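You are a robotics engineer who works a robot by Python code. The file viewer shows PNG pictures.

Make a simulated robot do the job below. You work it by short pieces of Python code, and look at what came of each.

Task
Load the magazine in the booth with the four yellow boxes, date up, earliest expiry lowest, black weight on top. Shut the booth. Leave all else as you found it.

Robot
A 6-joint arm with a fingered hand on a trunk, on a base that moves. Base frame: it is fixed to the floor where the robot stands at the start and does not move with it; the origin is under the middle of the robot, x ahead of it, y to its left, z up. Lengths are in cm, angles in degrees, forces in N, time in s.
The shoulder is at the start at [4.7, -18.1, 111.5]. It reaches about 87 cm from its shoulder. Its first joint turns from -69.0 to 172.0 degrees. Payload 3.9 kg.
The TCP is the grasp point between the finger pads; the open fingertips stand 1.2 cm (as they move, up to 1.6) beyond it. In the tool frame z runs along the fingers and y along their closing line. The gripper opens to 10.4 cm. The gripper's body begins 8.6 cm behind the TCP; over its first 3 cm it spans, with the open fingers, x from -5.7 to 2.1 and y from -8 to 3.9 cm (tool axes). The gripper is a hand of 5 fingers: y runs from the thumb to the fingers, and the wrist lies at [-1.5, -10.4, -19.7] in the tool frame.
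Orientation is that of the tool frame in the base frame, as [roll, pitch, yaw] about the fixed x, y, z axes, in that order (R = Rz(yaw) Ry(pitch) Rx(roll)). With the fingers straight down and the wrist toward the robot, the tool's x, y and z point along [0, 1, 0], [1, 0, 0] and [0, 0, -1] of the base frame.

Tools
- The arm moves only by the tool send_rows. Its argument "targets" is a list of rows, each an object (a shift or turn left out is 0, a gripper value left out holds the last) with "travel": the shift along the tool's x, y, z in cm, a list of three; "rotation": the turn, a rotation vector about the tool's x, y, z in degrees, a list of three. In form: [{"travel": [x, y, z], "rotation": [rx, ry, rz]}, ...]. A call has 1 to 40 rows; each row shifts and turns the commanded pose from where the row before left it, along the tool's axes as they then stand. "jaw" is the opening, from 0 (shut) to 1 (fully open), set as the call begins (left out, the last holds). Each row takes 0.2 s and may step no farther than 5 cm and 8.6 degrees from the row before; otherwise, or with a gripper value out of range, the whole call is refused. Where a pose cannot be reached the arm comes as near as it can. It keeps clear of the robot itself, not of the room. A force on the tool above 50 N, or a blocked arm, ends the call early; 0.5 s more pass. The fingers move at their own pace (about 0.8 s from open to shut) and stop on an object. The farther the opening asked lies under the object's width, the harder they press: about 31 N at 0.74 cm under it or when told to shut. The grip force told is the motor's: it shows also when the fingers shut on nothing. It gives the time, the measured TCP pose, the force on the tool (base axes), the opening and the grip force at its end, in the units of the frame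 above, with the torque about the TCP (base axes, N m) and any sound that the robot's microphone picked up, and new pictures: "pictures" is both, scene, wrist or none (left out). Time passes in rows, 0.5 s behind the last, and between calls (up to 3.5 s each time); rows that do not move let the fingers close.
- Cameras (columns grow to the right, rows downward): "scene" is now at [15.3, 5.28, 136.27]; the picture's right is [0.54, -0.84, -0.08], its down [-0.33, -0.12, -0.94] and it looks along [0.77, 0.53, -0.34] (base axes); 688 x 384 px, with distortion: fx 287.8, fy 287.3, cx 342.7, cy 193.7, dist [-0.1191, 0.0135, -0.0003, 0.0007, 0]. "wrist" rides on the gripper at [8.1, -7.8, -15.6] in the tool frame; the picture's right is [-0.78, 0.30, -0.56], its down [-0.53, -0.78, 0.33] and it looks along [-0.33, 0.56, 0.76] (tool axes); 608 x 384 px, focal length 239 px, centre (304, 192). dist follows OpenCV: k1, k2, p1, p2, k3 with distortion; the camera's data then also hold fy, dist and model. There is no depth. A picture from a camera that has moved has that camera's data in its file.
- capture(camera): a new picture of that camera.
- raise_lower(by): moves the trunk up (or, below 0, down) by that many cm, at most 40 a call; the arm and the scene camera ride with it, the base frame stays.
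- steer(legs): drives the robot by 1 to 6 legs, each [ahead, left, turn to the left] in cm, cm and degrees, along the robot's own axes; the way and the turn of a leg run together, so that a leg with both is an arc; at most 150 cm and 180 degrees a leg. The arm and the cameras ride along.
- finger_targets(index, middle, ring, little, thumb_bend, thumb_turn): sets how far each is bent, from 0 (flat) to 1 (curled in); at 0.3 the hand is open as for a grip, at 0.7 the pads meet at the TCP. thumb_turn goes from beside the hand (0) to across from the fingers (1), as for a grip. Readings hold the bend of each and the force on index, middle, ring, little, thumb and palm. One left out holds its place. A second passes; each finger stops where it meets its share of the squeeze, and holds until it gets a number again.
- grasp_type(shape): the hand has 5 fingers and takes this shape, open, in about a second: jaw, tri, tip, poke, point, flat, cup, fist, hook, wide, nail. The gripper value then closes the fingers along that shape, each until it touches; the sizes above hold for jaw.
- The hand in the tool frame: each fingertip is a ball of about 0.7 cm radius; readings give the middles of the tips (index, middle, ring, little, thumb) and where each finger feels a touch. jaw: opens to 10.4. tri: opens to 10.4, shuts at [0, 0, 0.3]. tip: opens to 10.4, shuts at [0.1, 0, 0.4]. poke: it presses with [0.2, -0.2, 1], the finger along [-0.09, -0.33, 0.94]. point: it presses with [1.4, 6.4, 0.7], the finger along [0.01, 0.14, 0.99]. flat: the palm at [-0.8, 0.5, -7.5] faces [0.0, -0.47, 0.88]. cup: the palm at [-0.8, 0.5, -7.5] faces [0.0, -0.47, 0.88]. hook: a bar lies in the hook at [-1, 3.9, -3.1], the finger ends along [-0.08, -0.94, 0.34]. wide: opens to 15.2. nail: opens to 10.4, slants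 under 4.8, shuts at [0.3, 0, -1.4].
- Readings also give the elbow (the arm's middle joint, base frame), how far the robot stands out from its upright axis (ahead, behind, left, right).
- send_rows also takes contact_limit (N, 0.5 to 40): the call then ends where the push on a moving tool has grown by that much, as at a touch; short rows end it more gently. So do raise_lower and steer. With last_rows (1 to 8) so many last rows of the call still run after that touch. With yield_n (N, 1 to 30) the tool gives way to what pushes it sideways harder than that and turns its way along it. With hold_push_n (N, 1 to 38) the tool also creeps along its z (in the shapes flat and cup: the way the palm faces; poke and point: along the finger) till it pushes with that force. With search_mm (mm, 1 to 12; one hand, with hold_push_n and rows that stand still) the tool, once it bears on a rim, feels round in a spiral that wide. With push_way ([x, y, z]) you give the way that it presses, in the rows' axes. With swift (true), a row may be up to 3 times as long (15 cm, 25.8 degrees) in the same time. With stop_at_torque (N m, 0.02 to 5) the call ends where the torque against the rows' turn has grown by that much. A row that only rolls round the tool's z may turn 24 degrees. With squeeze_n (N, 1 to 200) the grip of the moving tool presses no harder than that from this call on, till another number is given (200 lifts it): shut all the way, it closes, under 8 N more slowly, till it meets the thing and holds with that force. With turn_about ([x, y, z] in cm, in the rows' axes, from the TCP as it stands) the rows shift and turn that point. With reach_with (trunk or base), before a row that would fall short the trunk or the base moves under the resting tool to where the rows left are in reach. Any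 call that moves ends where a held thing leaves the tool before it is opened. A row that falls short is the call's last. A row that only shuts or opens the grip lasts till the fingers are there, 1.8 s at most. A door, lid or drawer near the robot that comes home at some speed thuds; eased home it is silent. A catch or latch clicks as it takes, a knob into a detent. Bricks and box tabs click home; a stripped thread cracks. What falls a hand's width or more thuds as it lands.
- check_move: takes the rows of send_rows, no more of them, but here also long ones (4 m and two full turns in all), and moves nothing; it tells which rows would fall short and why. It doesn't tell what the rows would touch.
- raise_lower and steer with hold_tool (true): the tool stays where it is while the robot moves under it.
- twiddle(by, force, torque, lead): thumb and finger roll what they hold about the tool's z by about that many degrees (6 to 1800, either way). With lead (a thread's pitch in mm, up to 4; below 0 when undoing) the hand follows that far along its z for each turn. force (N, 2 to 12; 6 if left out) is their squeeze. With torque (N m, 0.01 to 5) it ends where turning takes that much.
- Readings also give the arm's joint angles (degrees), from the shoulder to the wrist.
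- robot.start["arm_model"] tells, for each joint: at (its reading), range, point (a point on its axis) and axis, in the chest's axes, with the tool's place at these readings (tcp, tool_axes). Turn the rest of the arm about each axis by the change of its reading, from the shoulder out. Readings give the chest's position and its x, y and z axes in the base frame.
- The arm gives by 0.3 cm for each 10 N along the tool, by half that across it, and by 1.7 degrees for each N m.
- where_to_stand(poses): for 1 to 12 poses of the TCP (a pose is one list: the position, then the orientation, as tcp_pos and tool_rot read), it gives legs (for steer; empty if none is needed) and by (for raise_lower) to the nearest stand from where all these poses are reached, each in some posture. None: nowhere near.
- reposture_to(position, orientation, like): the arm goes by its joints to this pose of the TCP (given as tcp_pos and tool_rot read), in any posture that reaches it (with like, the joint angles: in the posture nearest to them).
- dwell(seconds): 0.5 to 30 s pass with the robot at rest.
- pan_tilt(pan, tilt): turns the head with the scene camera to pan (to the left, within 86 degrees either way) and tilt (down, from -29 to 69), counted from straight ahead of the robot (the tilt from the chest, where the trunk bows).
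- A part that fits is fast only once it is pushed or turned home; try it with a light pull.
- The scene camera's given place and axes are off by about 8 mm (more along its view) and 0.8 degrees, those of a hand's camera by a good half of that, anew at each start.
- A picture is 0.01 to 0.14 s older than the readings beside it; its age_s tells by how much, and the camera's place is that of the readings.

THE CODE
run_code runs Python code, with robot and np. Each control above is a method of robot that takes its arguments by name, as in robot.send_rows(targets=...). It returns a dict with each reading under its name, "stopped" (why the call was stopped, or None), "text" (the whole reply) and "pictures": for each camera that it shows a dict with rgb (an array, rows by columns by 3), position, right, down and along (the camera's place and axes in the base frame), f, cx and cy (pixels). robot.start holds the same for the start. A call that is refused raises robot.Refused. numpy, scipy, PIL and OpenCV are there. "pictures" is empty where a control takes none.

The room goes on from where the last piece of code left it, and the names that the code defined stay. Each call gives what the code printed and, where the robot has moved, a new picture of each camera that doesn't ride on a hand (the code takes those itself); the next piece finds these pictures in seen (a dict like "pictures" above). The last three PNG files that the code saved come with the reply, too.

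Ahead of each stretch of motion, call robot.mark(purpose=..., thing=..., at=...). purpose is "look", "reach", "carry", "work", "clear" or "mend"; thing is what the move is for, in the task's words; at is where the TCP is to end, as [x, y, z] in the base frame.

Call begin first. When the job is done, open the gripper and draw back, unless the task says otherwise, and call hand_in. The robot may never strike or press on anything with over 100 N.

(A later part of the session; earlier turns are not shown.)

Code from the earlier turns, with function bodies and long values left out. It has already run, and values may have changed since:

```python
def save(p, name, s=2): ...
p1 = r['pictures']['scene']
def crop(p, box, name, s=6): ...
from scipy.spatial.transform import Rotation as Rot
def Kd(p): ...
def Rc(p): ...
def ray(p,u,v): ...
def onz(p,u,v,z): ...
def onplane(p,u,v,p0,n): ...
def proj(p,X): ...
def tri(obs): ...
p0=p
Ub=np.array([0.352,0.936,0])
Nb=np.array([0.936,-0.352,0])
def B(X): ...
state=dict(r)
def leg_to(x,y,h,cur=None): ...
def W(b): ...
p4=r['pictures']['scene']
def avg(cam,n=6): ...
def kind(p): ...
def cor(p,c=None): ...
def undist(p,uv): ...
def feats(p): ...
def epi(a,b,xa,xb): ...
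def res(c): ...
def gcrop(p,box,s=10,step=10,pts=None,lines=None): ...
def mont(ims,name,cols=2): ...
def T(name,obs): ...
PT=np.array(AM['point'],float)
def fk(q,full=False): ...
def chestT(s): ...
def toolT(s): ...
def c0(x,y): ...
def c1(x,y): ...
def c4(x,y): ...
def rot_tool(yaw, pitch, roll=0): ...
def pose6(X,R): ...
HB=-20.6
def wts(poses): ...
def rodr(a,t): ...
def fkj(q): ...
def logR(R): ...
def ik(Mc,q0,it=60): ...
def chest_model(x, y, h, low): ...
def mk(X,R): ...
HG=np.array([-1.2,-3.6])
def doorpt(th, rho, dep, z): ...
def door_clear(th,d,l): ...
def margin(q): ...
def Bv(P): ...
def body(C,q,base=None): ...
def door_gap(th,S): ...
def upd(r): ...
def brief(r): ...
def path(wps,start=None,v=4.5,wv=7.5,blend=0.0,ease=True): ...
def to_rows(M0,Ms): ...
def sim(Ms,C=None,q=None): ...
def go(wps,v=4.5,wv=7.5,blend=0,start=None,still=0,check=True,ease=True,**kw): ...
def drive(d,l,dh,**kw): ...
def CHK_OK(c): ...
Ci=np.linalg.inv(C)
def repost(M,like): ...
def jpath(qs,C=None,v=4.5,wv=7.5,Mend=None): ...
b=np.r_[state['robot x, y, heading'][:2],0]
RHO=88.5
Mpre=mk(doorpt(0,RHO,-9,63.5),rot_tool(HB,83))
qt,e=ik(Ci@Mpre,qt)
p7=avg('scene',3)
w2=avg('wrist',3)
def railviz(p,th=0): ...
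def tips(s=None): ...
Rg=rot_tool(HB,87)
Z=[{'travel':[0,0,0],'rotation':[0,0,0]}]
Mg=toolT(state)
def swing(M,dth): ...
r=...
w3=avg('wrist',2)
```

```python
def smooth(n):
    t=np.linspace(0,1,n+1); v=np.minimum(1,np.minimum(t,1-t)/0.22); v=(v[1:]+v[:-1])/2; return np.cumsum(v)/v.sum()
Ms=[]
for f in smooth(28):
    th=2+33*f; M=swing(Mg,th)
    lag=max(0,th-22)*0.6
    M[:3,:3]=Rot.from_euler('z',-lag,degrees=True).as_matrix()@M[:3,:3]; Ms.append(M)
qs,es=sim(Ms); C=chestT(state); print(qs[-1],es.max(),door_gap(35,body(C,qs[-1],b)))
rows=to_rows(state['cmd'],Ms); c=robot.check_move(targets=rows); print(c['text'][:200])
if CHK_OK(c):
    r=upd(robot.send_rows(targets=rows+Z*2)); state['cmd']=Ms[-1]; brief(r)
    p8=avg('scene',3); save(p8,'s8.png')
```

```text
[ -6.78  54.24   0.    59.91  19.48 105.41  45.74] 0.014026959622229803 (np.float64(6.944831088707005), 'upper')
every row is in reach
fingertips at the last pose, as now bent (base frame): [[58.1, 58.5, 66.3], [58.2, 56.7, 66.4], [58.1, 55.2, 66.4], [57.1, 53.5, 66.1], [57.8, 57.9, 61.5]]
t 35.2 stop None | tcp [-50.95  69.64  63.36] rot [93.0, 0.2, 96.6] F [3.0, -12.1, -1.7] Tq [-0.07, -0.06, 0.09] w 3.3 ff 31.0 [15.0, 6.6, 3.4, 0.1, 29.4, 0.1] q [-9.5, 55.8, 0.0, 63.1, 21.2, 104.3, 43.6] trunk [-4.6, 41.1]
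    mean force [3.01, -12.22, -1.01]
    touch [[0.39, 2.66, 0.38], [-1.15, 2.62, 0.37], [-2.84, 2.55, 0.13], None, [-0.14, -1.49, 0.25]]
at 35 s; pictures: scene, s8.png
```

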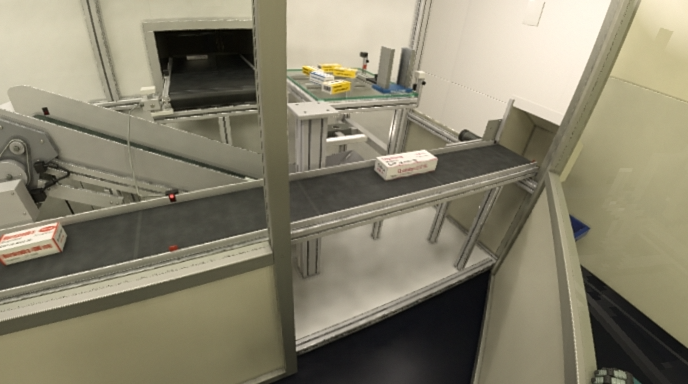

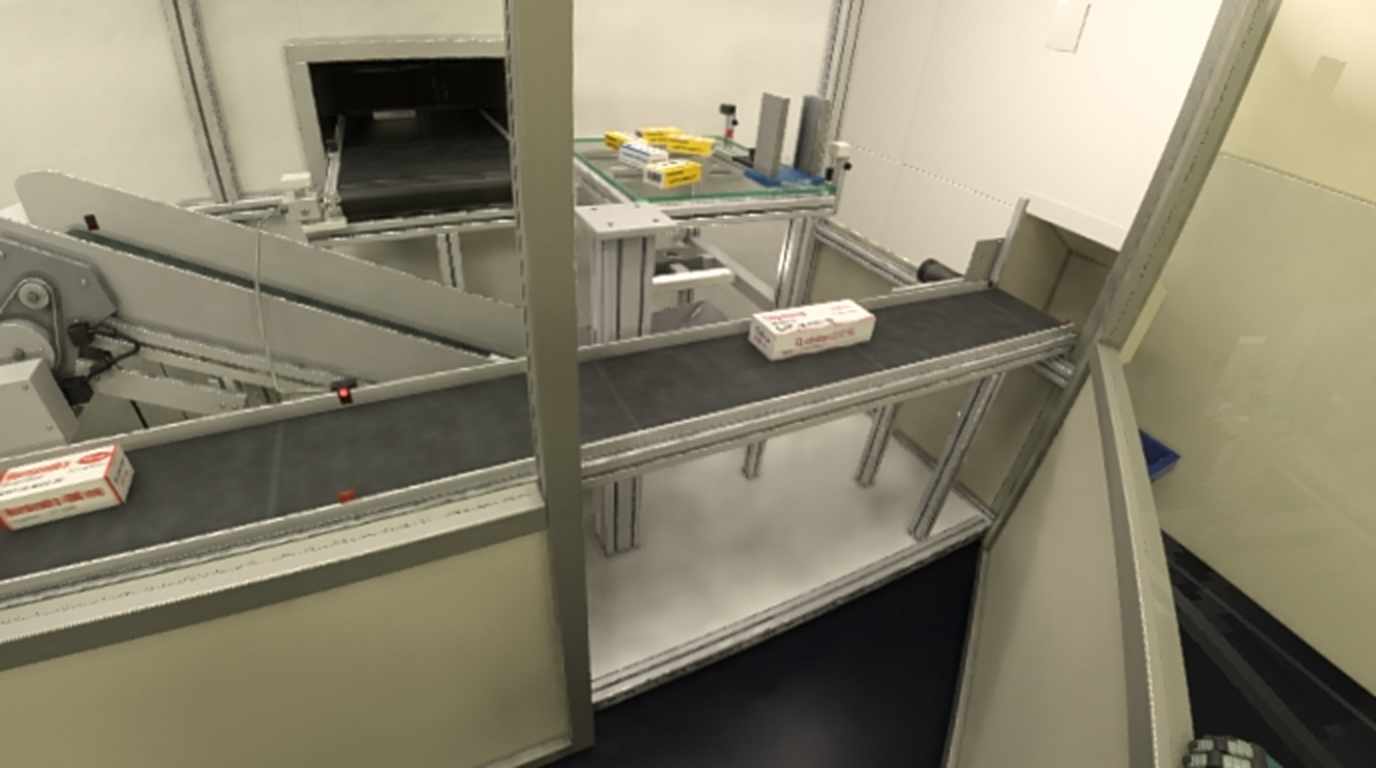

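```python
robot.mark(purpose="look", thing="floor behind the booth door", at=[float(v) for v in state['tcp_pos']])
r=upd(robot.pan_tilt(pan=-86,tilt=15)); p9=r['pictures']['scene']
L=[proj(cor(p9),[W([d,l,0]) for l in np.linspace(-50,100,20)]) for d in (-50,-100,-150,-200)]
L=[[q for q,l in zip(a,np.linspace(-50,100,20)) if -50<q[0]<740 and -50<q[1]<430] for a in L]
gcrop(p9,(0,0,688,384),2,0).save('c0.png')
for uv in [(687,100),(687,200),(687,300),(600,200),(600,300)]: print(uv,B(onz(cor(p9),*uv,0)))
for nm,uv,z in [('floor rail bottom',(800/2,622/2),0),('floor rail bottom',(950/2,555/2),0)]: print(nm,B(onz(cor(p8),*uv,z)))
gcrop(p8,(280,35,440,115),8,10).save('c1.png')
gcrop(p8,(280,250,510,380),6,10).save('c2.png')
```

```text
(687, 100) [182.97 239.37  -0.  ]
(687, 200) [506.25 337.52   0.  ]
(687, 300) [-5385.91 -1339.71     0.  ]
(600, 200) [1002.1   766.54    0.  ]
(600, 300) [-797.05 -215.49    0.  ]
floor rail bottom [ 6.19 53.21  0.  ]
floor rail bottom [5.53 5.83 0.  ]
at 37 s; pictures: scene, c0.png, c1.png, c2.png
```

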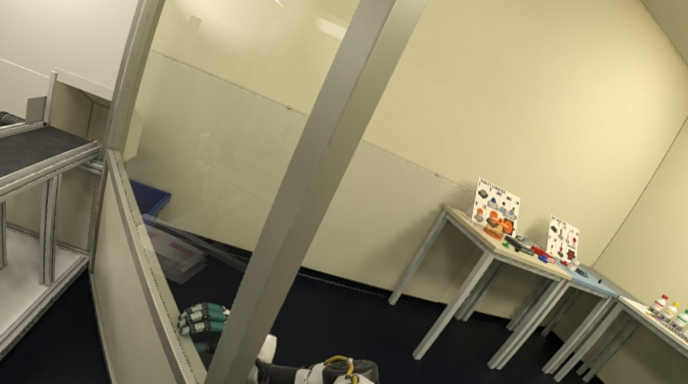

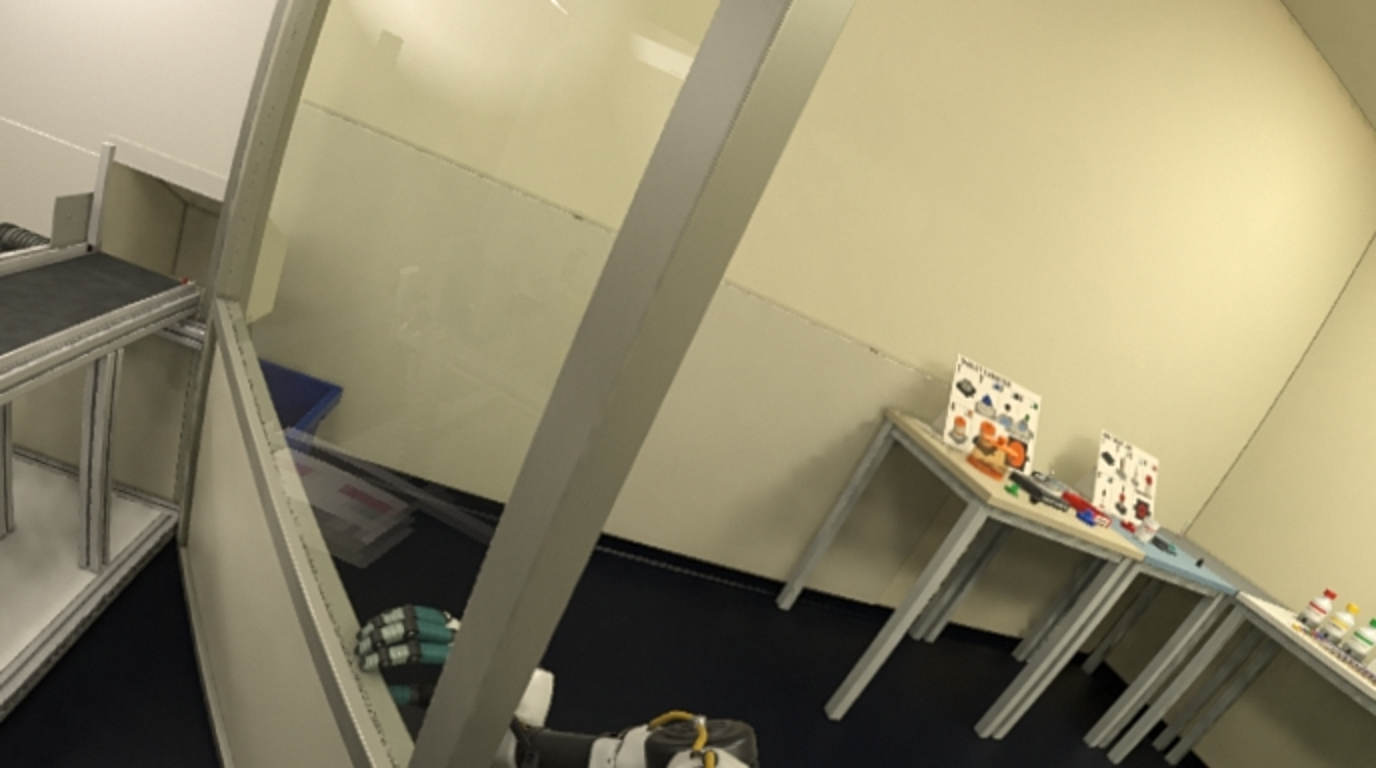

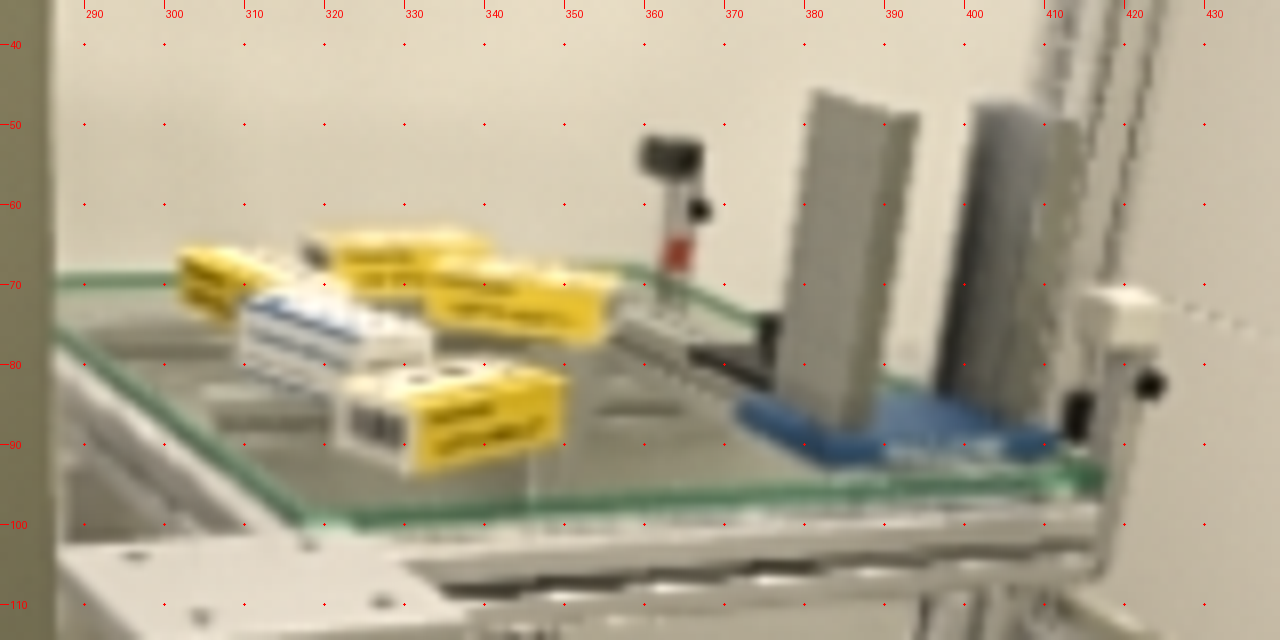

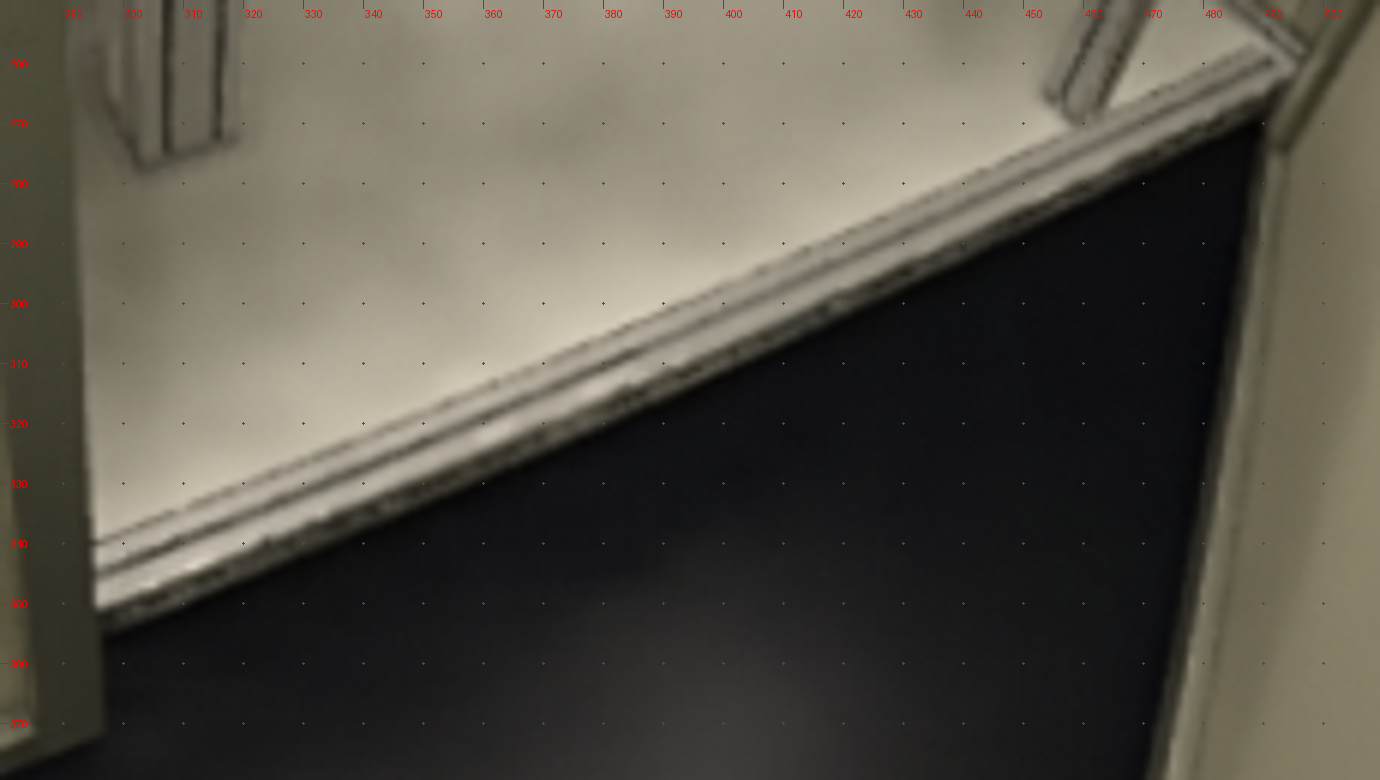

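```python
for uv in [(783,608),(835,718),(985,736),(1090,745),(1115,762),(1175,764),(700,570)]:
    print(uv,B(onz(cor(p9),uv[0]/2,uv[1]/2,0)))
print('white table edge',B(onz(cor(p9),1238/2,595/2,75)),B(onz(cor(p9),1374/2,708/2,75)))
def c8(x,y): return (280+x/8-.5,35+y/8-.5)
T('table FL',[(p0,*c0(125,478)),(p1,*c1(85,578)),(p4,*c4(65,668)),(p8,*c8(315,522))])
T('y1 bottom FL',[(p0,*c0(257,485)),(p1,*c1(226,548)),(p4,*c4(224,617)),(p8,*c8(413,476))])
T('y1 bottom FR',[(p0,*c0(428,497)),(p1,*c1(412,525)),(p4,*c4(436,575)),(p8,*c8(562,441))])
T('y4 bottom FR',[(p0,*c0(757,460)),(p1,*c1(712,410)),(p4,*c4(660,412)),(p8,*c8(600,346))])
T('y3 top FL',[(p1,*c1(637,312)),(p4,*c4(440,283)),(p8,*c8(330,250))])
for nm,xy,z in [('y3 top FL',(440,283),85.5),('y3 top FR',(627,277),85.5),('y3 bottom FL',(445,335),82.5),('y3 back',(530,248),85.5),('y2 top FL',(315,352),85.5),('y2 top BL',(268,283),85.5),('y2 bot FR',(392,397),82.5)]:
    print(nm,B(onz(cor(p4),*c4(*xy),z)))
# greatest reach
from scipy.optimize import minimize
for low in (0,10,22):
  for pit in (30,45,60):
    best=(0,)
    for dh in (20,40,55,70,85):
        bb=W([-25,57,0]); Cc=chest_model(bb[0],bb[1],HB+dh,low); Cci=np.linalg.inv(Cc)
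        sl=B((Cc@np.r_[PT[1],1])[:3])[1]; q=np.array([60,45,0,50,0,-20,0.]); dm=0
        for d in np.arange(60,95,1.):
            q,e=ik(Cci@mk(W([d,sl,85]),rot_tool(HB,pit)),q,30)
            if e<0.1: dm=d; qq=q.copy()
            elif dm: break
        if dm>best[0]: best=(dm,dh,qq.round())
    print(low,pit,best)
```

```text
(783, 608) [-177.71  -46.82    0.  ]
(835, 718) [-178.77    2.1     0.  ]
(985, 736) [-247.19    1.48    0.  ]
(1090, 745) [-313.39    0.99    0.  ]
(1115, 762) [-321.93    9.15    0.  ]
(1175, 764) [-373.47    8.93    0.  ]
(700, 570) [-144.57  -57.14    0.  ]
white table edge [-391.66  -25.08   75.  ] [-358.34   48.86   75.  ]
table FL [150.85  32.42  82.19] booth [45.   78.8  82.19] [-0.2  0.   0.   0.2  0.4  0.1 -0.4 -0.5]
y1 bottom FL [152.37  25.02  82.42] booth [49.02 72.41 82.42] [-0.5 -0.5  0.5  0.1  0.3  0.  -0.1  0.2]
y1 bottom FR [152.39  15.19  82.66] booth [52.5  63.21 82.66] [-0.3  0.2  0.1 -0.   0.2 -0.3 -0.1  0.2]
y4 bottom FR [165.11  -2.12  82.89] booth [70.49 51.49 82.89] [-0.8 -0.3  0.8  0.7 -0.  -0.1  0.  -0.5]
y3 top FL [181.79   2.77  85.18] booth [84.39 61.94 85.18] [-0.1  0.   0.2  0.  -0.1 -0. ]
y3 top FL [83.52 62.07 85.5 ]
y3 top FR [83.74 51.92 85.5 ]
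y3 bottom FL [83.53 61.85 82.5 ]
y3 back [89.16 56.86 85.5 ]
y2 top FL [73.3  68.71 85.5 ]
y2 top BL [84.25 71.33 85.5 ]
y2 bot FR [74.44 64.88 82.5 ]
0 30 (np.float64(75.0), 70, array([ 38.,  64.,   0.,  21.,  12., -17.,  44.]))
0 45 (np.float64(74.0), 85, array([-45.,  76.,   0.,  30., -33., -23., 172.]))
0 60 (np.float64(72.0), 85, array([-36.,  70.,   0.,  33., -45., -43., 171.]))
10 30 (np.float64(78.0), 55, array([-57., 118.,   0.,  30.,  38.,   1., 127.]))
10 45 (np.float64(79.0), 55, array([ 70.,  53.,   0.,  23., -22., -10.,  51.]))
10 60 (np.float64(78.0), 55, array([  55.,   61.,    0.,   26., -123.,  -12.,  167.]))
22 30 (np.float64(79.0), 55, array([116.,  51.,   0.,  25.,  -4., -46.,   6.]))
22 45 (np.float64(82.0), 40, array([119.,  36.,   0.,   9., -13., -18.,  13.]))
22 60 (np.float64(82.0), 55, array([ 86.,  57.,   0.,  29., -51.,  -7.,  78.]))
at 37 s; pictures: none, as the robot has not moved
```

```python
HG=np.array([-0.7,-3.5])
def orbit(dth,**kw):
    x=state['robot x, y, heading']; Hc=W([HG[0],HG[1],0]); R=Rot.from_euler('z',dth,degrees=True).as_matrix()
    t=Hc+R@(np.array([x[0],x[1],0])-Hc); leg=leg_to(t[0],t[1],x[2]+dth); print(leg,B(t))
    r=upd(robot.steer(legs=[leg],**kw)); brief(r); x=r['robot x, y, heading']; print('base',B([x[0],x[1],0])[:2],x[2]-HB,r['stands out']); return r
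robot.mark(purpose="work", thing="booth door", at=[float(v) for v in doorpt(75,RHO,0,63.5)])
r=orbit(40,contact_limit=30)
v=B(state['tcp_pos'])[:2]-HG; print('angle',np.degrees(np.arctan2(-v[0],v[1])),np.linalg.norm(v))
```

```text
[-74.7947863106748, -71.48645277742494, 40.0] [-138.79   50.3     0.  ]
t 57.8 stop None | tcp [-86.09  20.35  63.47] rot [93.0, 0.3, 136.3] F [7.3, -5.4, -1.9] Tq [-0.05, -0.17, -0.03] w 3.29 ff 30.6 [13.9, 6.8, 4.2, 0.0, 29.0, 0.1] q [-9.6, 55.8, 0.0, 63.2, 21.2, 104.4, 43.3] trunk [-4.6, 41.1]
    touch [[0.59, 2.45, 0.36], [-1.19, 2.48, 0.39], [-2.81, 2.51, 0.03], None, [0.05, -1.53, 0.24]]
base [-138.71   50.54] 24.6 [38.3, 30.6, 28.4, 69.6]
angle 74.39639244104512 88.65982163302608
at 58 s; pictures: scene
```

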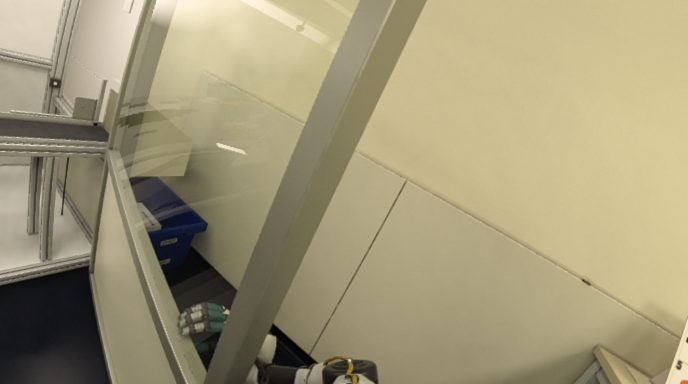

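```python
TH=74.8
M=toolT(state); n_out=-(Rot.from_euler('z',TH,degrees=True).as_matrix()@Nb)
Mr=mk(M[:3,3]+n_out*3.5+np.array([0,0,0.3]),Rot.from_euler('z',-3,degrees=True).as_matrix()@M[:3,:3])
robot.mark(purpose="clear", thing="booth door", at=[float(v) for v in Mr[:3,3]])
M0,Ms=path([Mr],v=1.5); rows=Z*2+to_rows(M0,Ms); c=robot.check_move(targets=rows); print(c['text'][:150], sim(Ms)[0][-1])
if CHK_OK(c):
    r=upd(robot.send_rows(targets=rows,jaw=0.62)); brief(r)
    r=drive(-167,64,24.6)
    r=upd(robot.pan_tilt(pan=-35,tilt=5))
```

```text
every row is in reach
fingertips at the last pose, as now bent (base frame): [[5.6, 21.8, 66.5], [6.7, 20.6, 66.7], [7.6, 19.1, 66.7], [7.7, 17.2, 66. [-10.81  56.25   0.    57.95  24.62 108.25  44.11]
t 62.0 stop None | tcp [-87.05  16.98  63.67] rot [93.2, 0.2, 133.4] F [-0.1, -0.4, 0.1] Tq [0.01, 0.0, 0.02] w 6.42 ff 0.0 [0.0, 0.0, 0.0, 0.0, 0.0, 0.1] q [-12.5, 57.0, 0.0, 59.8, 25.4, 107.6, 42.9] trunk [-4.6, 41.1]
t 70.6 stop stopped in leg 1: the force on the tool passed its limit at 52 N (the readings are from after the stop); the commanded pose is now the measured one | tcp [-98.9   23.24  63.47] rot [95.0, -7.2, 129.3] F [13.2, -10.6, 3.1] Tq [0.51, 0.52, -0.29] w 6.52 ff 0.1 [16.8, 0.1, 0.1, 0.0, 0.1, 0.0] q [-14.1, 58.5, 0.0, 62.4, 31.5, 100.0, 46.6] trunk [-4.6, 41.1]
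    touch [[1.48, 4.3, 1.11], None, None, None, None]
base [-153.22   57.62] 24.8 [38.4, 32.0, 28.6, 71.5]
at 72 s; hardest force stop 52 N; pictures: scene
```

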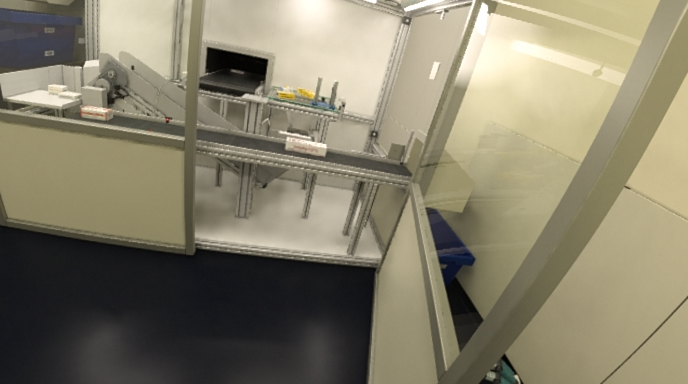

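```python
u_rad=Rot.from_euler('z',TH,degrees=True).as_matrix()@Ub
M=toolT(state)
M1=mk(M[:3,3]-u_rad*1.5+n_out*0.3,M[:3,:3]); M2=mk(M[:3,3]-u_rad*1.5+n_out*6.5,rot_tool(state['tool_rot'][2]-90-3,84))
robot.mark(purpose="mend", thing="booth door", at=[float(v) for v in M2[:3,3]])
M0,Ms=path([M1,M2],v=1.5); print(sim(Ms)[0][-1])
r=go([M1,M2],v=1.5)
p10=avg('scene',3); w4=avg('wrist',2)
def doorviz(p,th):
    L=[]
    for rho,dep in [(106.7,-0.8),(106.7,3.6),(102.5,3.6)]:
        L.append(proj(cor(p),[doorpt(th,rho,dep,z) for z in np.linspace(60,125,12)]))
    return L
gcrop(p10,(400,0,688,384),3,0,lines=doorviz(p10,TH)).save('c0.png'); save(w4,'c1.png')
```

```text
[ 17.61  52.05   0.    16.4   12.82 115.    61.08]
t 74.5 stop None | tcp [-99.61  17.25  63.62] rot [95.9, -0.5, 127.5] F [-0.2, -0.9, -0.5] Tq [-0.01, 0.02, 0.01] w 6.47 ff 0.0 [0.0, 0.0, 0.1, 0.0, 0.1, 0.0] q [5.4, 54.1, 0.0, 32.0, 20.3, 114.6, 56.6] trunk [-4.6, 41.1]
at 74 s; pictures: scene, c0.png, c1.png
```

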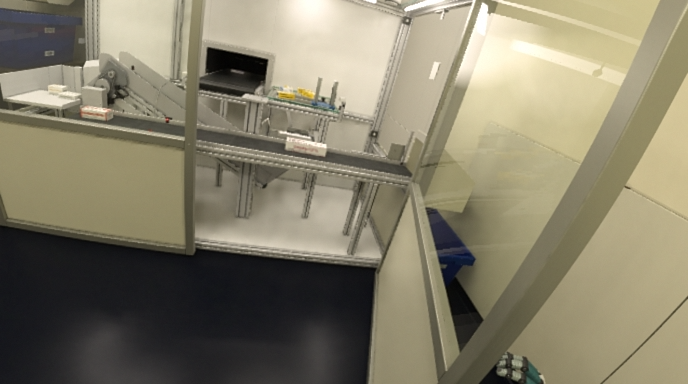

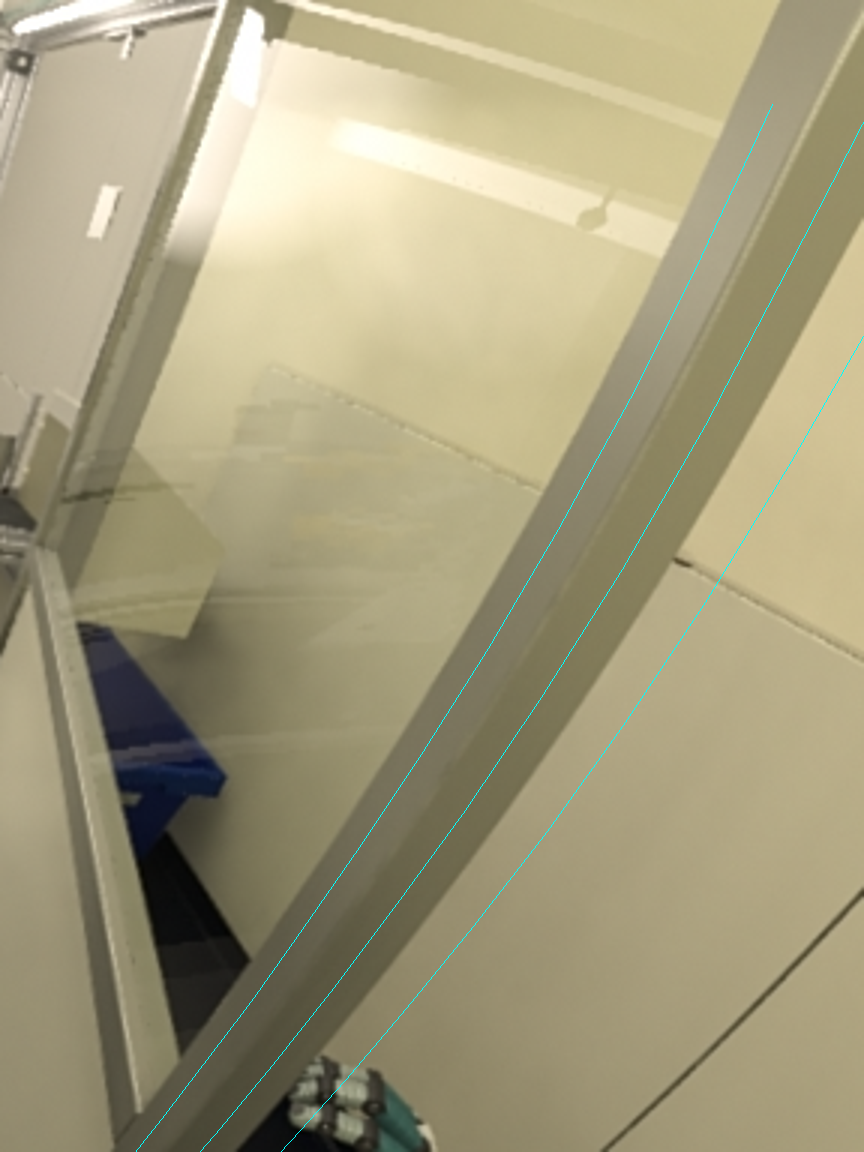

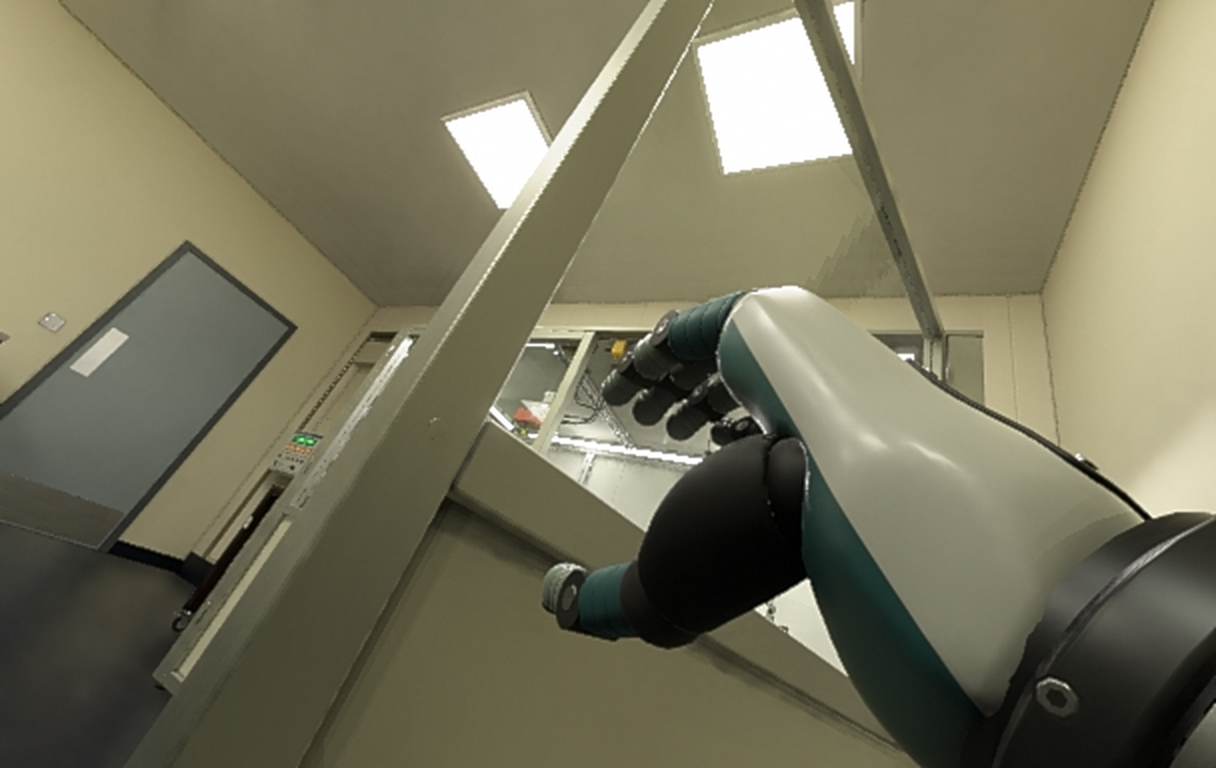

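```python
for th in (73,73.5,74):
    print(th,proj(cor(p10),[doorpt(th,106.7,-0.8,z) for z in (80,90,100)]).round(1).tolist())
def on_door_ring(p,u,v,rho,dep):
    from scipy.optimize import brentq
    o,r_=ray(cor(p),u,v); Hc=W([HG[0],HG[1],0]); R_=np.hypot(rho,dep-HG[0])
    a=r_[:2]@r_[:2]; bq=2*(o[:2]-Hc[:2])@r_[:2]; cq=(o[:2]-Hc[:2])@(o[:2]-Hc[:2])-R_**2
    t=(-bq-np.sqrt(bq*bq-4*a*cq))/(2*a); X=B(o+t*r_); v_=X[:2]-HG
    return np.degrees(np.arctan2(-v_[0],v_[1]))+np.degrees(np.arctan2(dep-HG[0],rho)),X[2]
print(on_door_ring(p10,400+677/3-.5,560/3-.5,106.7,-0.8),on_door_ring(p10,400+540/3-.5,492/3-.5,102.5,3.6))
# obstacles in booth coordinates: (name, lo, hi)
OBS={'floor rail':([4,-5,0],[10,210,6]),'conveyor':([4.5,-5,52],[33,200,65]),'belt box':([20,41,60],[30,63,68.5]),
 'left door':([-1,103.2,0],[4,212,158]),'right post':([-1,-11,0],[9,1,158]),'top':([-1,-11,149],[100,212,158]),
 'plate':([33,77,0],[47,92,83]),'table':([44.5,36,75],[92,79.5,82.4]),'magL':([45.5,50,82],[54,53,99.5]),'magR':([45.5,39.5,82],[54,42.5,99.5]),
 'sensF':([43,32,75],[50,37,90]),'sensB':([86,33,75],[92,39,92]),'belt2':([58,83,78],[100,118,88]),'back':([96,-11,0],[100,212,158]),
 'scanner':([15,103,115],[45,135,150]),'tables':([-330,-55,0],[-175,5,78]),'wall':([-400,-60,0],[100,-53,250])}
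HSPH=[((-1.5,-7.1,-15.3),4.3),((-1.5,-4,-12),3.8),((0,-1,-9.5),2.6),((-3.2,-1,-9.5),2.6),((0,2.3,-7),2.2),((-3.5,2.3,-7),2.2),((0.3,-3.5,-7),2.2),((0.1,-4.8,-3.5),1.4),
      ((8.1,-7.8,-16),2.6),((4.5,-8,-16),2.0)]
def body2(C,q,base=None,tipsT=None):
    M,P,A=fkj(q); Pw=P@C[:3,:3].T+C[:3,3]; Aw=A@C[:3,:3].T; Mw=C@M; S=[]
    def seg(a,b_,r_,n,nm):
        for t in np.linspace(0,1,n): S.append((nm,a+(b_-a)*t,r_))
    fe=Pw[4]+Aw[4]*21
    seg(Pw[1],Pw[1],8.5,1,'shoulder'); seg(Pw[1],Pw[3],6.5,6,'upper'); seg(Pw[3],Pw[4],6,3,'elbow'); seg(Pw[4],fe,4,8,'fore'); seg(fe,Pw[5],4.8,3,'wrist')
    for c_,r_ in HSPH: S.append(('cam' if c_[0]>4 else 'hand',Mw[:3,:3]@np.array(c_)+Mw[:3,3],r_))
    tt=np.array(state['fingertips'] if tipsT is None else tipsT)
    for k,t_ in enumerate(tt):
        S.append(('tip',Mw[:3,:3]@t_+Mw[:3,3],0.75))
        if k<4: S.append(('finger',Mw[:3,:3]@np.array([t_[0],0.5*t_[1]+3,-2.8])+Mw[:3,3],1.2))
    S.append(('head',(C@np.array([6,0,25,1]))[:3],13)); S.append(('chest',(C@np.array([0,0,-5,1]))[:3],16))
    if base is not None: S.append(('base',np.array([base[0],base[1],5]),29.2))
    return S
def gaps(S,th=None,skip=()):
    Cc=Bv(np.array([s_[1] for s_ in S])); Rr=np.array([s_[2] for s_ in S]); out={}
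    for nm,(lo,hi) in OBS.items():
        if nm in skip: continue
        g=np.linalg.norm(Cc-np.clip(Cc,lo,hi),axis=1)-Rr
        for k,s_ in enumerate(S):
            if s_[0]=='base' and lo[2]>30: g[k]=99
        k=g.argmin(); out[nm]=(round(float(g[k]),1),S[k][0])
    if th is not None:
        t=np.radians(th); u=np.array([-np.sin(t),np.cos(t)]); n=np.array([np.cos(t),np.sin(t)])
        v=Cc[:,:2]-HG; a=v@u; b_=v@n; g=np.hypot(a-np.clip(a,0,107),b_-np.clip(b_,-0.2,4.5))-Rr; k=g.argmin(); out['door']=(round(float(g[k]),1),S[k][0])
    return out
def worst(Gs,lim=12):
    out={}
    for i,G in enumerate(Gs):
        for k,v in G.items():
            if v[0]<lim and (k not in out or v[0]<out[k][0]): out[k]=v+(i,)
    return out
def low_now(): return 22.5+state['trunk travel left (down, up)'][0]*-1*-1 if False else 22.5+state['trunk travel left (down, up)'][0]
def legs_for(stands):
    cur=list(state['robot x, y, heading']); legs=[]
    for d,l,dh in stands:
        b_=W([d,l,0]); legs.append(leg_to(b_[0],b_[1],HB+dh,cur)); cur=[b_[0],b_[1],HB+dh]
    return legs
def sim_drive(legs,q=None,low=None,th=None,cur=None,n=20):
    q=np.array(state['joint angles']) if q is None else q; low=low_now() if low is None else low
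    x,y,h=state['robot x, y, heading'] if cur is None else cur; Gs=[]
    for a,l,t in legs:
        for k in range(n):
            hm=np.radians(h+t/n/2); x+=(a*np.cos(hm)-l*np.sin(hm))/n; y+=(a*np.sin(hm)+l*np.cos(hm))/n; h+=t/n
            Gs.append(gaps(body2(chest_model(x,y,h,low),q,(x,y)),th))
    return Gs
TH=73.6
print(low_now(),gaps(body2(chestT(state),np.array(state['joint angles']),state['robot x, y, heading']),TH)['door'])
for st in ([(-175,63,24.8),(-172,85,55)],[(-176,62,26),(-168,88,55)]):
    print(st,worst(sim_drive(legs_for(st),th=TH),25))
bw=W([-27,70,0]); Cw=chest_model(bw[0],bw[1],HB+55,10)
Mlook=mk(W([42,60,108]),rot_tool(HB,20))
for seed in ([40,50,0,90,0,-60,30],[80,50,0,90,-30,-60,30]):
    ql,e=ik(np.linalg.inv(Cw)@Mlook,seed); print(ql,e,Bv(fkj(ql)[1]@Cw[:3,:3].T+Cw[:3,3])[[1,3,5]],worst([gaps(body2(Cw,ql,bw),TH)]))
```

```text
73 [[503.4, 346.7], [539.1, 301.1], [580.6, 242.9]]
73.5 [[508.7, 347.9], [544.8, 302.6], [586.7, 244.8]]
74 [[514.0, 349.1], [550.4, 304.0], [592.6, 246.5]]
(np.float64(73.53519850591175), np.float64(108.29023218031382)) (np.float64(73.88709174347328), np.float64(108.4879560994882))
17.9 (5.9, 'tip')
[(-175, 63, 24.8), (-172, 85, 55)] {'door': (5.4, 'wrist', 31)}
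[(-176, 62, 26), (-168, 88, 55)] {'door': (3.7, 'wrist', 31)}
[  67.08   96.16    0.    113.27   56.19 -115.     50.81] 12.896488797861045 [[ -6.92  66.58  99.92]
 [ 19.6   47.12 104.58]
 [ 25.82  64.63 130.1 ]] {'floor rail': (1.8, 'base', 0), 'left door': (10.8, 'head', 0)}
[  67.43   95.7     0.    114.72   56.3  -115.     52.01] 13.483356629929556 [[ -6.92  66.58  99.92]
 [ 19.72  47.24 104.41]
 [ 25.21  65.02 129.91]] {'floor rail': (1.8, 'base', 0), 'left door': (10.8, 'head', 0)}
at 74 s; pictures: none, as the robot has not moved
```

```python
TH=73.7
for st in ([(-179,64,24.8),(-176,86,55)],[(-178,63.5,24.8),(-178,84,55)]):
    print(st,worst(sim_drive(legs_for(st),th=TH),25))
for low in (-20,-10,0):
  for dh in (35,55):
    bw=W([-27,68,0]); Cw=chest_model(bw[0],bw[1],HB+dh,low); Cwi=np.linalg.inv(Cw)
    for nm,X,pit in [('look',(42,60,108),20),('magtop',(50,46,104),15),('magbot',(50,46,85),15),('y1',(53,68,85),15)]:
        ql,e=ik(Cwi@mk(W(X),rot_tool(HB,pit)),[40,50,0,70,20,-60,30]); print(low,dh,nm,ql.round(),round(e,1),Bv(fkj(ql)[1]@Cw[:3,:3].T+Cw[:3,3])[3].round())
```

```text
[(-179, 64, 24.8), (-176, 86, 55)] {'door': (5.9, 'tip', 0), 'tables': (23.9, 'elbow', 19)}
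[(-178, 63.5, 24.8), (-178, 84, 55)] {'door': (6.0, 'tip', 0), 'tables': (24.5, 'elbow', 19)}
-20 35 look [ 16.  32.   0. 107.  -1. -77.  39.] 0.0 [  3.  45. 106.]
-20 35 magtop [ 13.  53.   0.  85.  23. -56.  37.] 0.0 [  5.  36. 114.]
-20 35 magbot [ 18.  35.   0.  54.  10. -29.  30.] 0.0 [  4.  44. 108.]
-20 35 y1 [ 47.  14.   0.  16. -37. -21.  59.] 0.0 [ 10.  61. 113.]
-20 55 look [-17.  63.   0. 125.  14. -91.  82.] 14.8 [ 12.  40. 117.]
-20 55 magtop [-13.  70.   0. 117.  53. -77.  60.] 36.2 [ 14.  40. 120.]
-20 55 magbot [-29.  60.   0.  62.  -9. -18. 102.] 0.0 [  9.  37. 116.]
-20 55 y1 [ 14.  36.   0.  55. -10. -38.  62.] 0.0 [ 10.  55. 107.]
-10 35 look [ 29.  34.   0. 111.   4. -92.  34.] 0.0 [  8.  47. 100.]
-10 35 magtop [ 21.  60.   0.  91.  30. -68.  36.] 0.0 [  8.  35. 108.]
-10 35 magbot [ 13.  44.   0.  74.  16. -45.  35.] 0.0 [  4.  39. 100.]
-10 35 y1 [ 40.  16.   0.  52. -15. -47.  36.] 0.0 [  8.  59. 100.]
-10 55 look [  -9.   88.    0.  127.   37. -102.   94.] 11.9 [ 17.  41. 121.]
-10 55 magtop [  15.   67.    0.  109.   47. -114.   62.] 26.7 [ 17.  46. 111.]
-10 55 magbot [-51.  80.   0.  66. -15. -15. 136.] 4.7 [ 14.  37. 116.]
-10 55 y1 [  9.  45.   0.  76.   2. -55.  59.] 0.0 [ 12.  50. 100.]
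0 35 look [  51.   40.    0.  117.   11. -109.   30.] 0.0 [15. 49. 95.]
0 35 magtop [ 24.  83.   0.  99.  50. -69.  45.] 0.2 [  9.  31. 108.]
0 35 magbot [  1.  72.   0.  95.  29. -48.  59.] 0.0 [  7.  31. 101.]
0 35 y1 [ 45.  20.   0.  79.  -7. -70.  29.] 0.0 [11. 58. 88.]
0 55 look [  28.   92.    0.  123.   49. -107.   76.] 12.5 [ 19.  44. 114.]
0 55 magtop [ 29.  96.   0. 115.  74. -97.  72.] 29.7 [ 18.  43. 116.]
0 55 magbot [-14.  76.   0. 126.  56. -80.  69.] 41.2 [ 17.  43. 103.]
0 55 y1 [-13.  85.   0.  98.  25. -57.  90.] 1.0 [ 19.  44. 108.]
at 74 s; pictures: none, as the robot has not moved
```

```python
st=[(-172,62.5,24.8),(-180,78,30)]
legs=legs_for(st); wv_=worst(sim_drive(legs,th=TH),25); print(legs,wv_)
if wv_['door'][0]>5:
    robot.mark(purpose="clear", thing="booth door", at=[float(v) for v in W([-123,43,92])])
    r=upd(robot.steer(legs=legs)); brief(r)
    r=upd(robot.raise_lower(by=28)); brief(r)
    x=state['robot x, y, heading']; print(B([x[0],x[1],0]),x[2]-HB,state['stands out'])
    print(chestT(state),chest_model(*x,low_now()))
    print(gaps(body2(chestT(state),np.array(state['joint angles']),x),TH)['door'])
```

```text
[[-15.011011767802463, 12.306428633315859, -8.881784197001252e-16], [0.03353594289686872, 17.448719149914215, 5.199999999999999]] {'door': (5.9, 'tip', 0)}
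t 77.7 stop None | tcp [-122.97   42.68   63.61] rot [96.2, -0.5, 132.3] F [0.1, -0.7, -0.9] Tq [-0.01, 0.03, 0.02] w 6.47 ff 0.2 [0.0, 0.0, 0.0, 0.0, 0.0, 0.0] q [3.6, 54.5, 0.0, 33.7, 21.4, 113.6, 55.6] trunk [-4.6, 41.1]
t 81.7 stop None | tcp [-123.69   42.21  103.13] rot [79.9, 9.4, 130.8] F [0.6, -0.2, -0.8] Tq [0.01, -0.01, 0.04] w 6.47 ff 0.1 [0.0, 0.1, 0.0, 0.1, 0.0, 0.0] q [7.0, 52.8, 0.0, 28.7, 16.8, 114.1, 57.7] trunk [-32.6, 13.1]
[-179.95   77.9     0.  ] 29.900000000000002 [33.7, 32.2, 29.4, 77.3]
[[  0.99  -0.17   0.05 -61.94]
 [  0.17   0.99   0.   109.81]
 [ -0.05   0.     1.   122.09]
 [  0.     0.     0.     1.  ]] [[  0.99  -0.16   0.   -62.99]
 [  0.16   0.99   0.   109.66]
 [  0.     0.     1.   122.23]
 [  0.     0.     0.     1.  ]]
(20.0, 'hand')
at 82 s; pictures: scene
```

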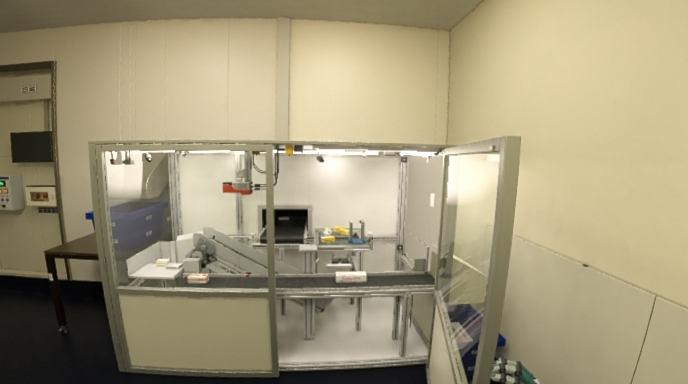

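```python
def chest_model(x,y,h,low):
    pit=np.radians(max(2.9,8.23+0.943*low))
    M=np.eye(4); Rz=Rot.from_euler('z',h,degrees=True).as_matrix()
    M[:3,:3]=Rz@Rot.from_euler('y',pit).as_matrix()
    M[:3,3]=np.array([x,y,0])+Rz@np.array([-3.12+27.1*np.sin(pit),-0.6,111.87-low+25.5*(np.cos(pit)-np.cos(np.radians(8.23)))])
    return M
p11=seen['scene']
bw=W([-28,70,0]); Cw=chest_model(bw[0],bw[1],HB+30,low_now())
qr,e=ik(np.linalg.inv(Cw)@mk(W([30,44,104]),rot_tool(HB,20)),[20,50,0,90,20,-70,30]); print(qr,e)
def sim_joint(qs,th=None,n=20):
    Q=[np.array(state['joint angles'],float)]+[np.array(q,float) for q in qs]; C=chestT(state); Gs=[]
    for a,b_ in zip(Q,Q[1:]):
        for t in np.linspace(0,1,n): Gs.append(gaps(body2(C,a+(b_-a)*t),th))
    return Gs
print('arm',worst(sim_joint([qr],TH),25))
M0,Ms=path(jpath([qr])); print(len(Ms),robot.check_move(targets=to_rows(M0,Ms))['text'][:200])
for st in ([(-28,70,30)],[(-115,84,30),(-28,70,30)]):
    print(st,worst(sim_drive(legs_for(st),q=qr,th=TH,n=40),15))
```

```text
[-14.36  83.99   0.   137.46  25.97 -79.99  81.46] 12.903303310025947
arm {'door': (11.4, 'hand', 5)}
18 would fall short: row 9, 10, 11, 12, 13, 14, 15, 16, 17, 18 (row 9: the arm can't take that pose from this posture; short by 0.7 cm and 2.0 degrees; another posture of the arm reaches the last pose; w
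[(-28, 70, 30)] {'door': (-4.5, 'upper', 12), 'floor rail': (2.8, 'base', 39), 'top': (9.0, 'head', 39), 'left door': (13.6, 'base', 39), 'magL': (12.5, 'finger', 39)}
[(-115, 84, 30), (-28, 70, 30)] {'door': (2.6, 'upper', 28), 'floor rail': (2.8, 'base', 79), 'top': (9.0, 'head', 79), 'left door': (13.6, 'base', 79), 'magL': (12.5, 'finger', 79)}
at 82 s; pictures: scene
```

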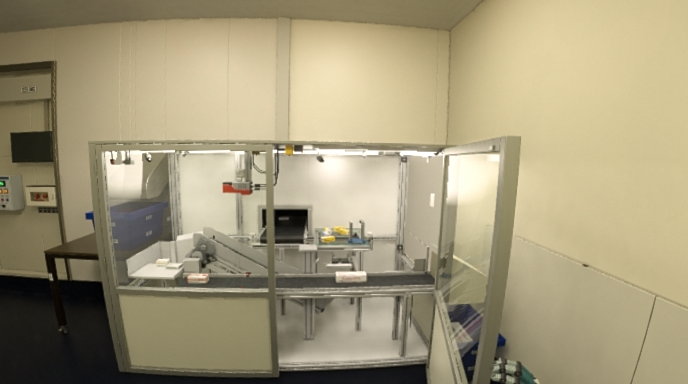

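```python
for l,dh in ((68,20),(62,20),(62,30)):
    bw=W([-28,l,0]); Cw=chest_model(bw[0],bw[1],HB+dh,low_now())
    for X in ((32,46,104),(36,50,106),(50,46,104),(50,46,85),(53,68,85)):
        q,e=ik(np.linalg.inv(Cw)@mk(W(X),rot_tool(HB,20)),[20,40,0,90,10,-70,30]); print(l,dh,X,q.round(),round(e,2))
bw=W([-28,64,0]); Cw=chest_model(bw[0],bw[1],HB+22,low_now())
qr,e=ik(np.linalg.inv(Cw)@mk(W([34,46,105]),rot_tool(HB,20)),[20,40,0,90,10,-70,30]); print(qr,e)
print('arm',worst(sim_joint([qr],TH),25))
M0,Ms=path(jpath([qr])); print(len(Ms),robot.check_move(targets=to_rows(M0,Ms))['text'][:200])
for st in ([(-28,64,22)],[(-115,86,28),(-28,64,22)]):
    print(st,worst(sim_drive(legs_for(st),q=qr,th=TH,n=40),15))
```

```text
68 20 (32, 46, 104) [  9.  53.   0. 127.  20. -78.  47.] 0.0
68 20 (36, 50, 106) [ 29.  28.   0. 117.   9. -89.  25.] 0.0
68 20 (50, 46, 104) [ 47.  27.   0.  79.  10. -69.  13.] 0.0
68 20 (50, 46, 85) [ 36.  22.   0.  62.   6. -41.  15.] 0.02
68 20 (53, 68, 85) [ 55.  -0.   0.  28. -35. -30.  42.] 0.0
62 20 (32, 46, 104) [ 23.  23.   0. 125.   3. -92.  24.] 0.0
62 20 (36, 50, 106) [ 35.  11.   0. 114.  -6. -92.  16.] 0.0
62 20 (50, 46, 104) [ 49.  18.   0.  79.   2. -70.  14.] 0.0
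62 20 (50, 46, 85) [ 37.  15.   0.  61.  -4. -42.  19.] 0.0
62 20 (53, 68, 85) [ 69.  -3.   0.   2. -69. -20.  79.] 4.61
62 30 (32, 46, 104) [  1.  60.   0. 134.  18. -85.  61.] 3.28
62 30 (36, 50, 106) [ 21.  39.   0. 124.   8. -92.  39.] 0.0
62 30 (50, 46, 104) [ 37.  37.   0.  89.  11. -72.  25.] 0.0
62 30 (50, 46, 85) [ 25.  29.   0.  72.   1. -44.  31.] 0.0
62 30 (53, 68, 85) [ 50.   5.   0.  38. -34. -37.  47.] 0.0
[ 20.74  36.77   0.   123.76  11.77 -88.07  33.72] 0.004646702558408673
arm {'door': (13.4, 'hand', 4)}
16 would fall short: row 9 (row 9: the arm can't take that pose from this posture; short by 0.4 cm and 1.0 degrees; another posture of the arm reaches the last pose; with reach_with the robot looks for a
[(-28, 64, 22)] {'door': (10.3, 'upper', 12), 'floor rail': (2.8, 'base', 39), 'top': (8.8, 'head', 39), 'magL': (9.8, 'tip', 39), 'magR': (9.5, 'tip', 39)}
[(-115, 86, 28), (-28, 64, 22)] {'floor rail': (2.8, 'base', 79), 'magL': (9.8, 'tip', 79), 'top': (8.8, 'head', 79), 'magR': (9.5, 'tip', 79)}
at 82 s; pictures: scene
```

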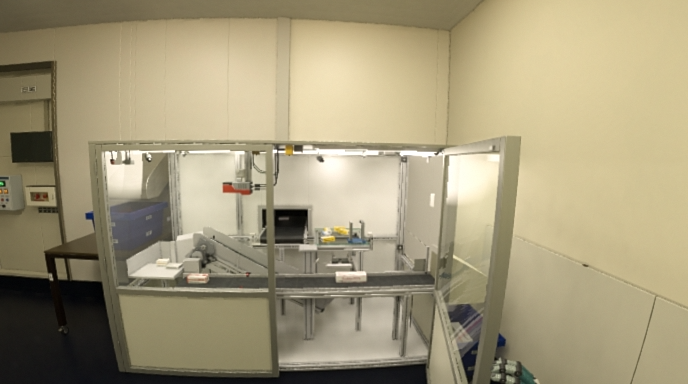

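```python
robot.mark(purpose="reach", thing="yellow boxes", at=[float(v) for v in W([34,46,105])])
p11=avg('scene',3)
r=repost(chestT(state)@fk(qr),qr)
def lineviz(p,d,z,l0=5,l1=100): return proj(cor(p),[W([d,l,z]) for l in np.linspace(l0,l1,15)])
mont([gcrop(p11,(320,340,400,384),12,0,lines=[lineviz(p11,4,0),lineviz(p11,4,4.5)]),gcrop(p8,(360,290,440,334),12,0,lines=[lineviz(p8,4,0),lineviz(p8,4,4.5)]),
      gcrop(p11,(320,265,400,309),12,0,lines=[lineviz(p11,4.5,58),lineviz(p11,4.5,62)]),gcrop(p8,(360,175,440,219),12,0,lines=[lineviz(p8,4.5,58),lineviz(p8,4.5,62)])],'c0.png')
```

```text
t 88.2 stop None | tcp [-116.22   68.77  104.88] rot [160.1, -0.4, 77.6] F [-0.5, 0.8, 0.2] Tq [0.03, -0.01, 0.01] w 6.47 ff 0.1 [0.1, 0.1, 0.2, 0.0, 0.0, 0.0] q [20.3, 37.9, 0.0, 124.8, 12.7, -88.4, 34.7] trunk [-32.6, 13.1]
at 88 s; pictures: scene, c0.png
```

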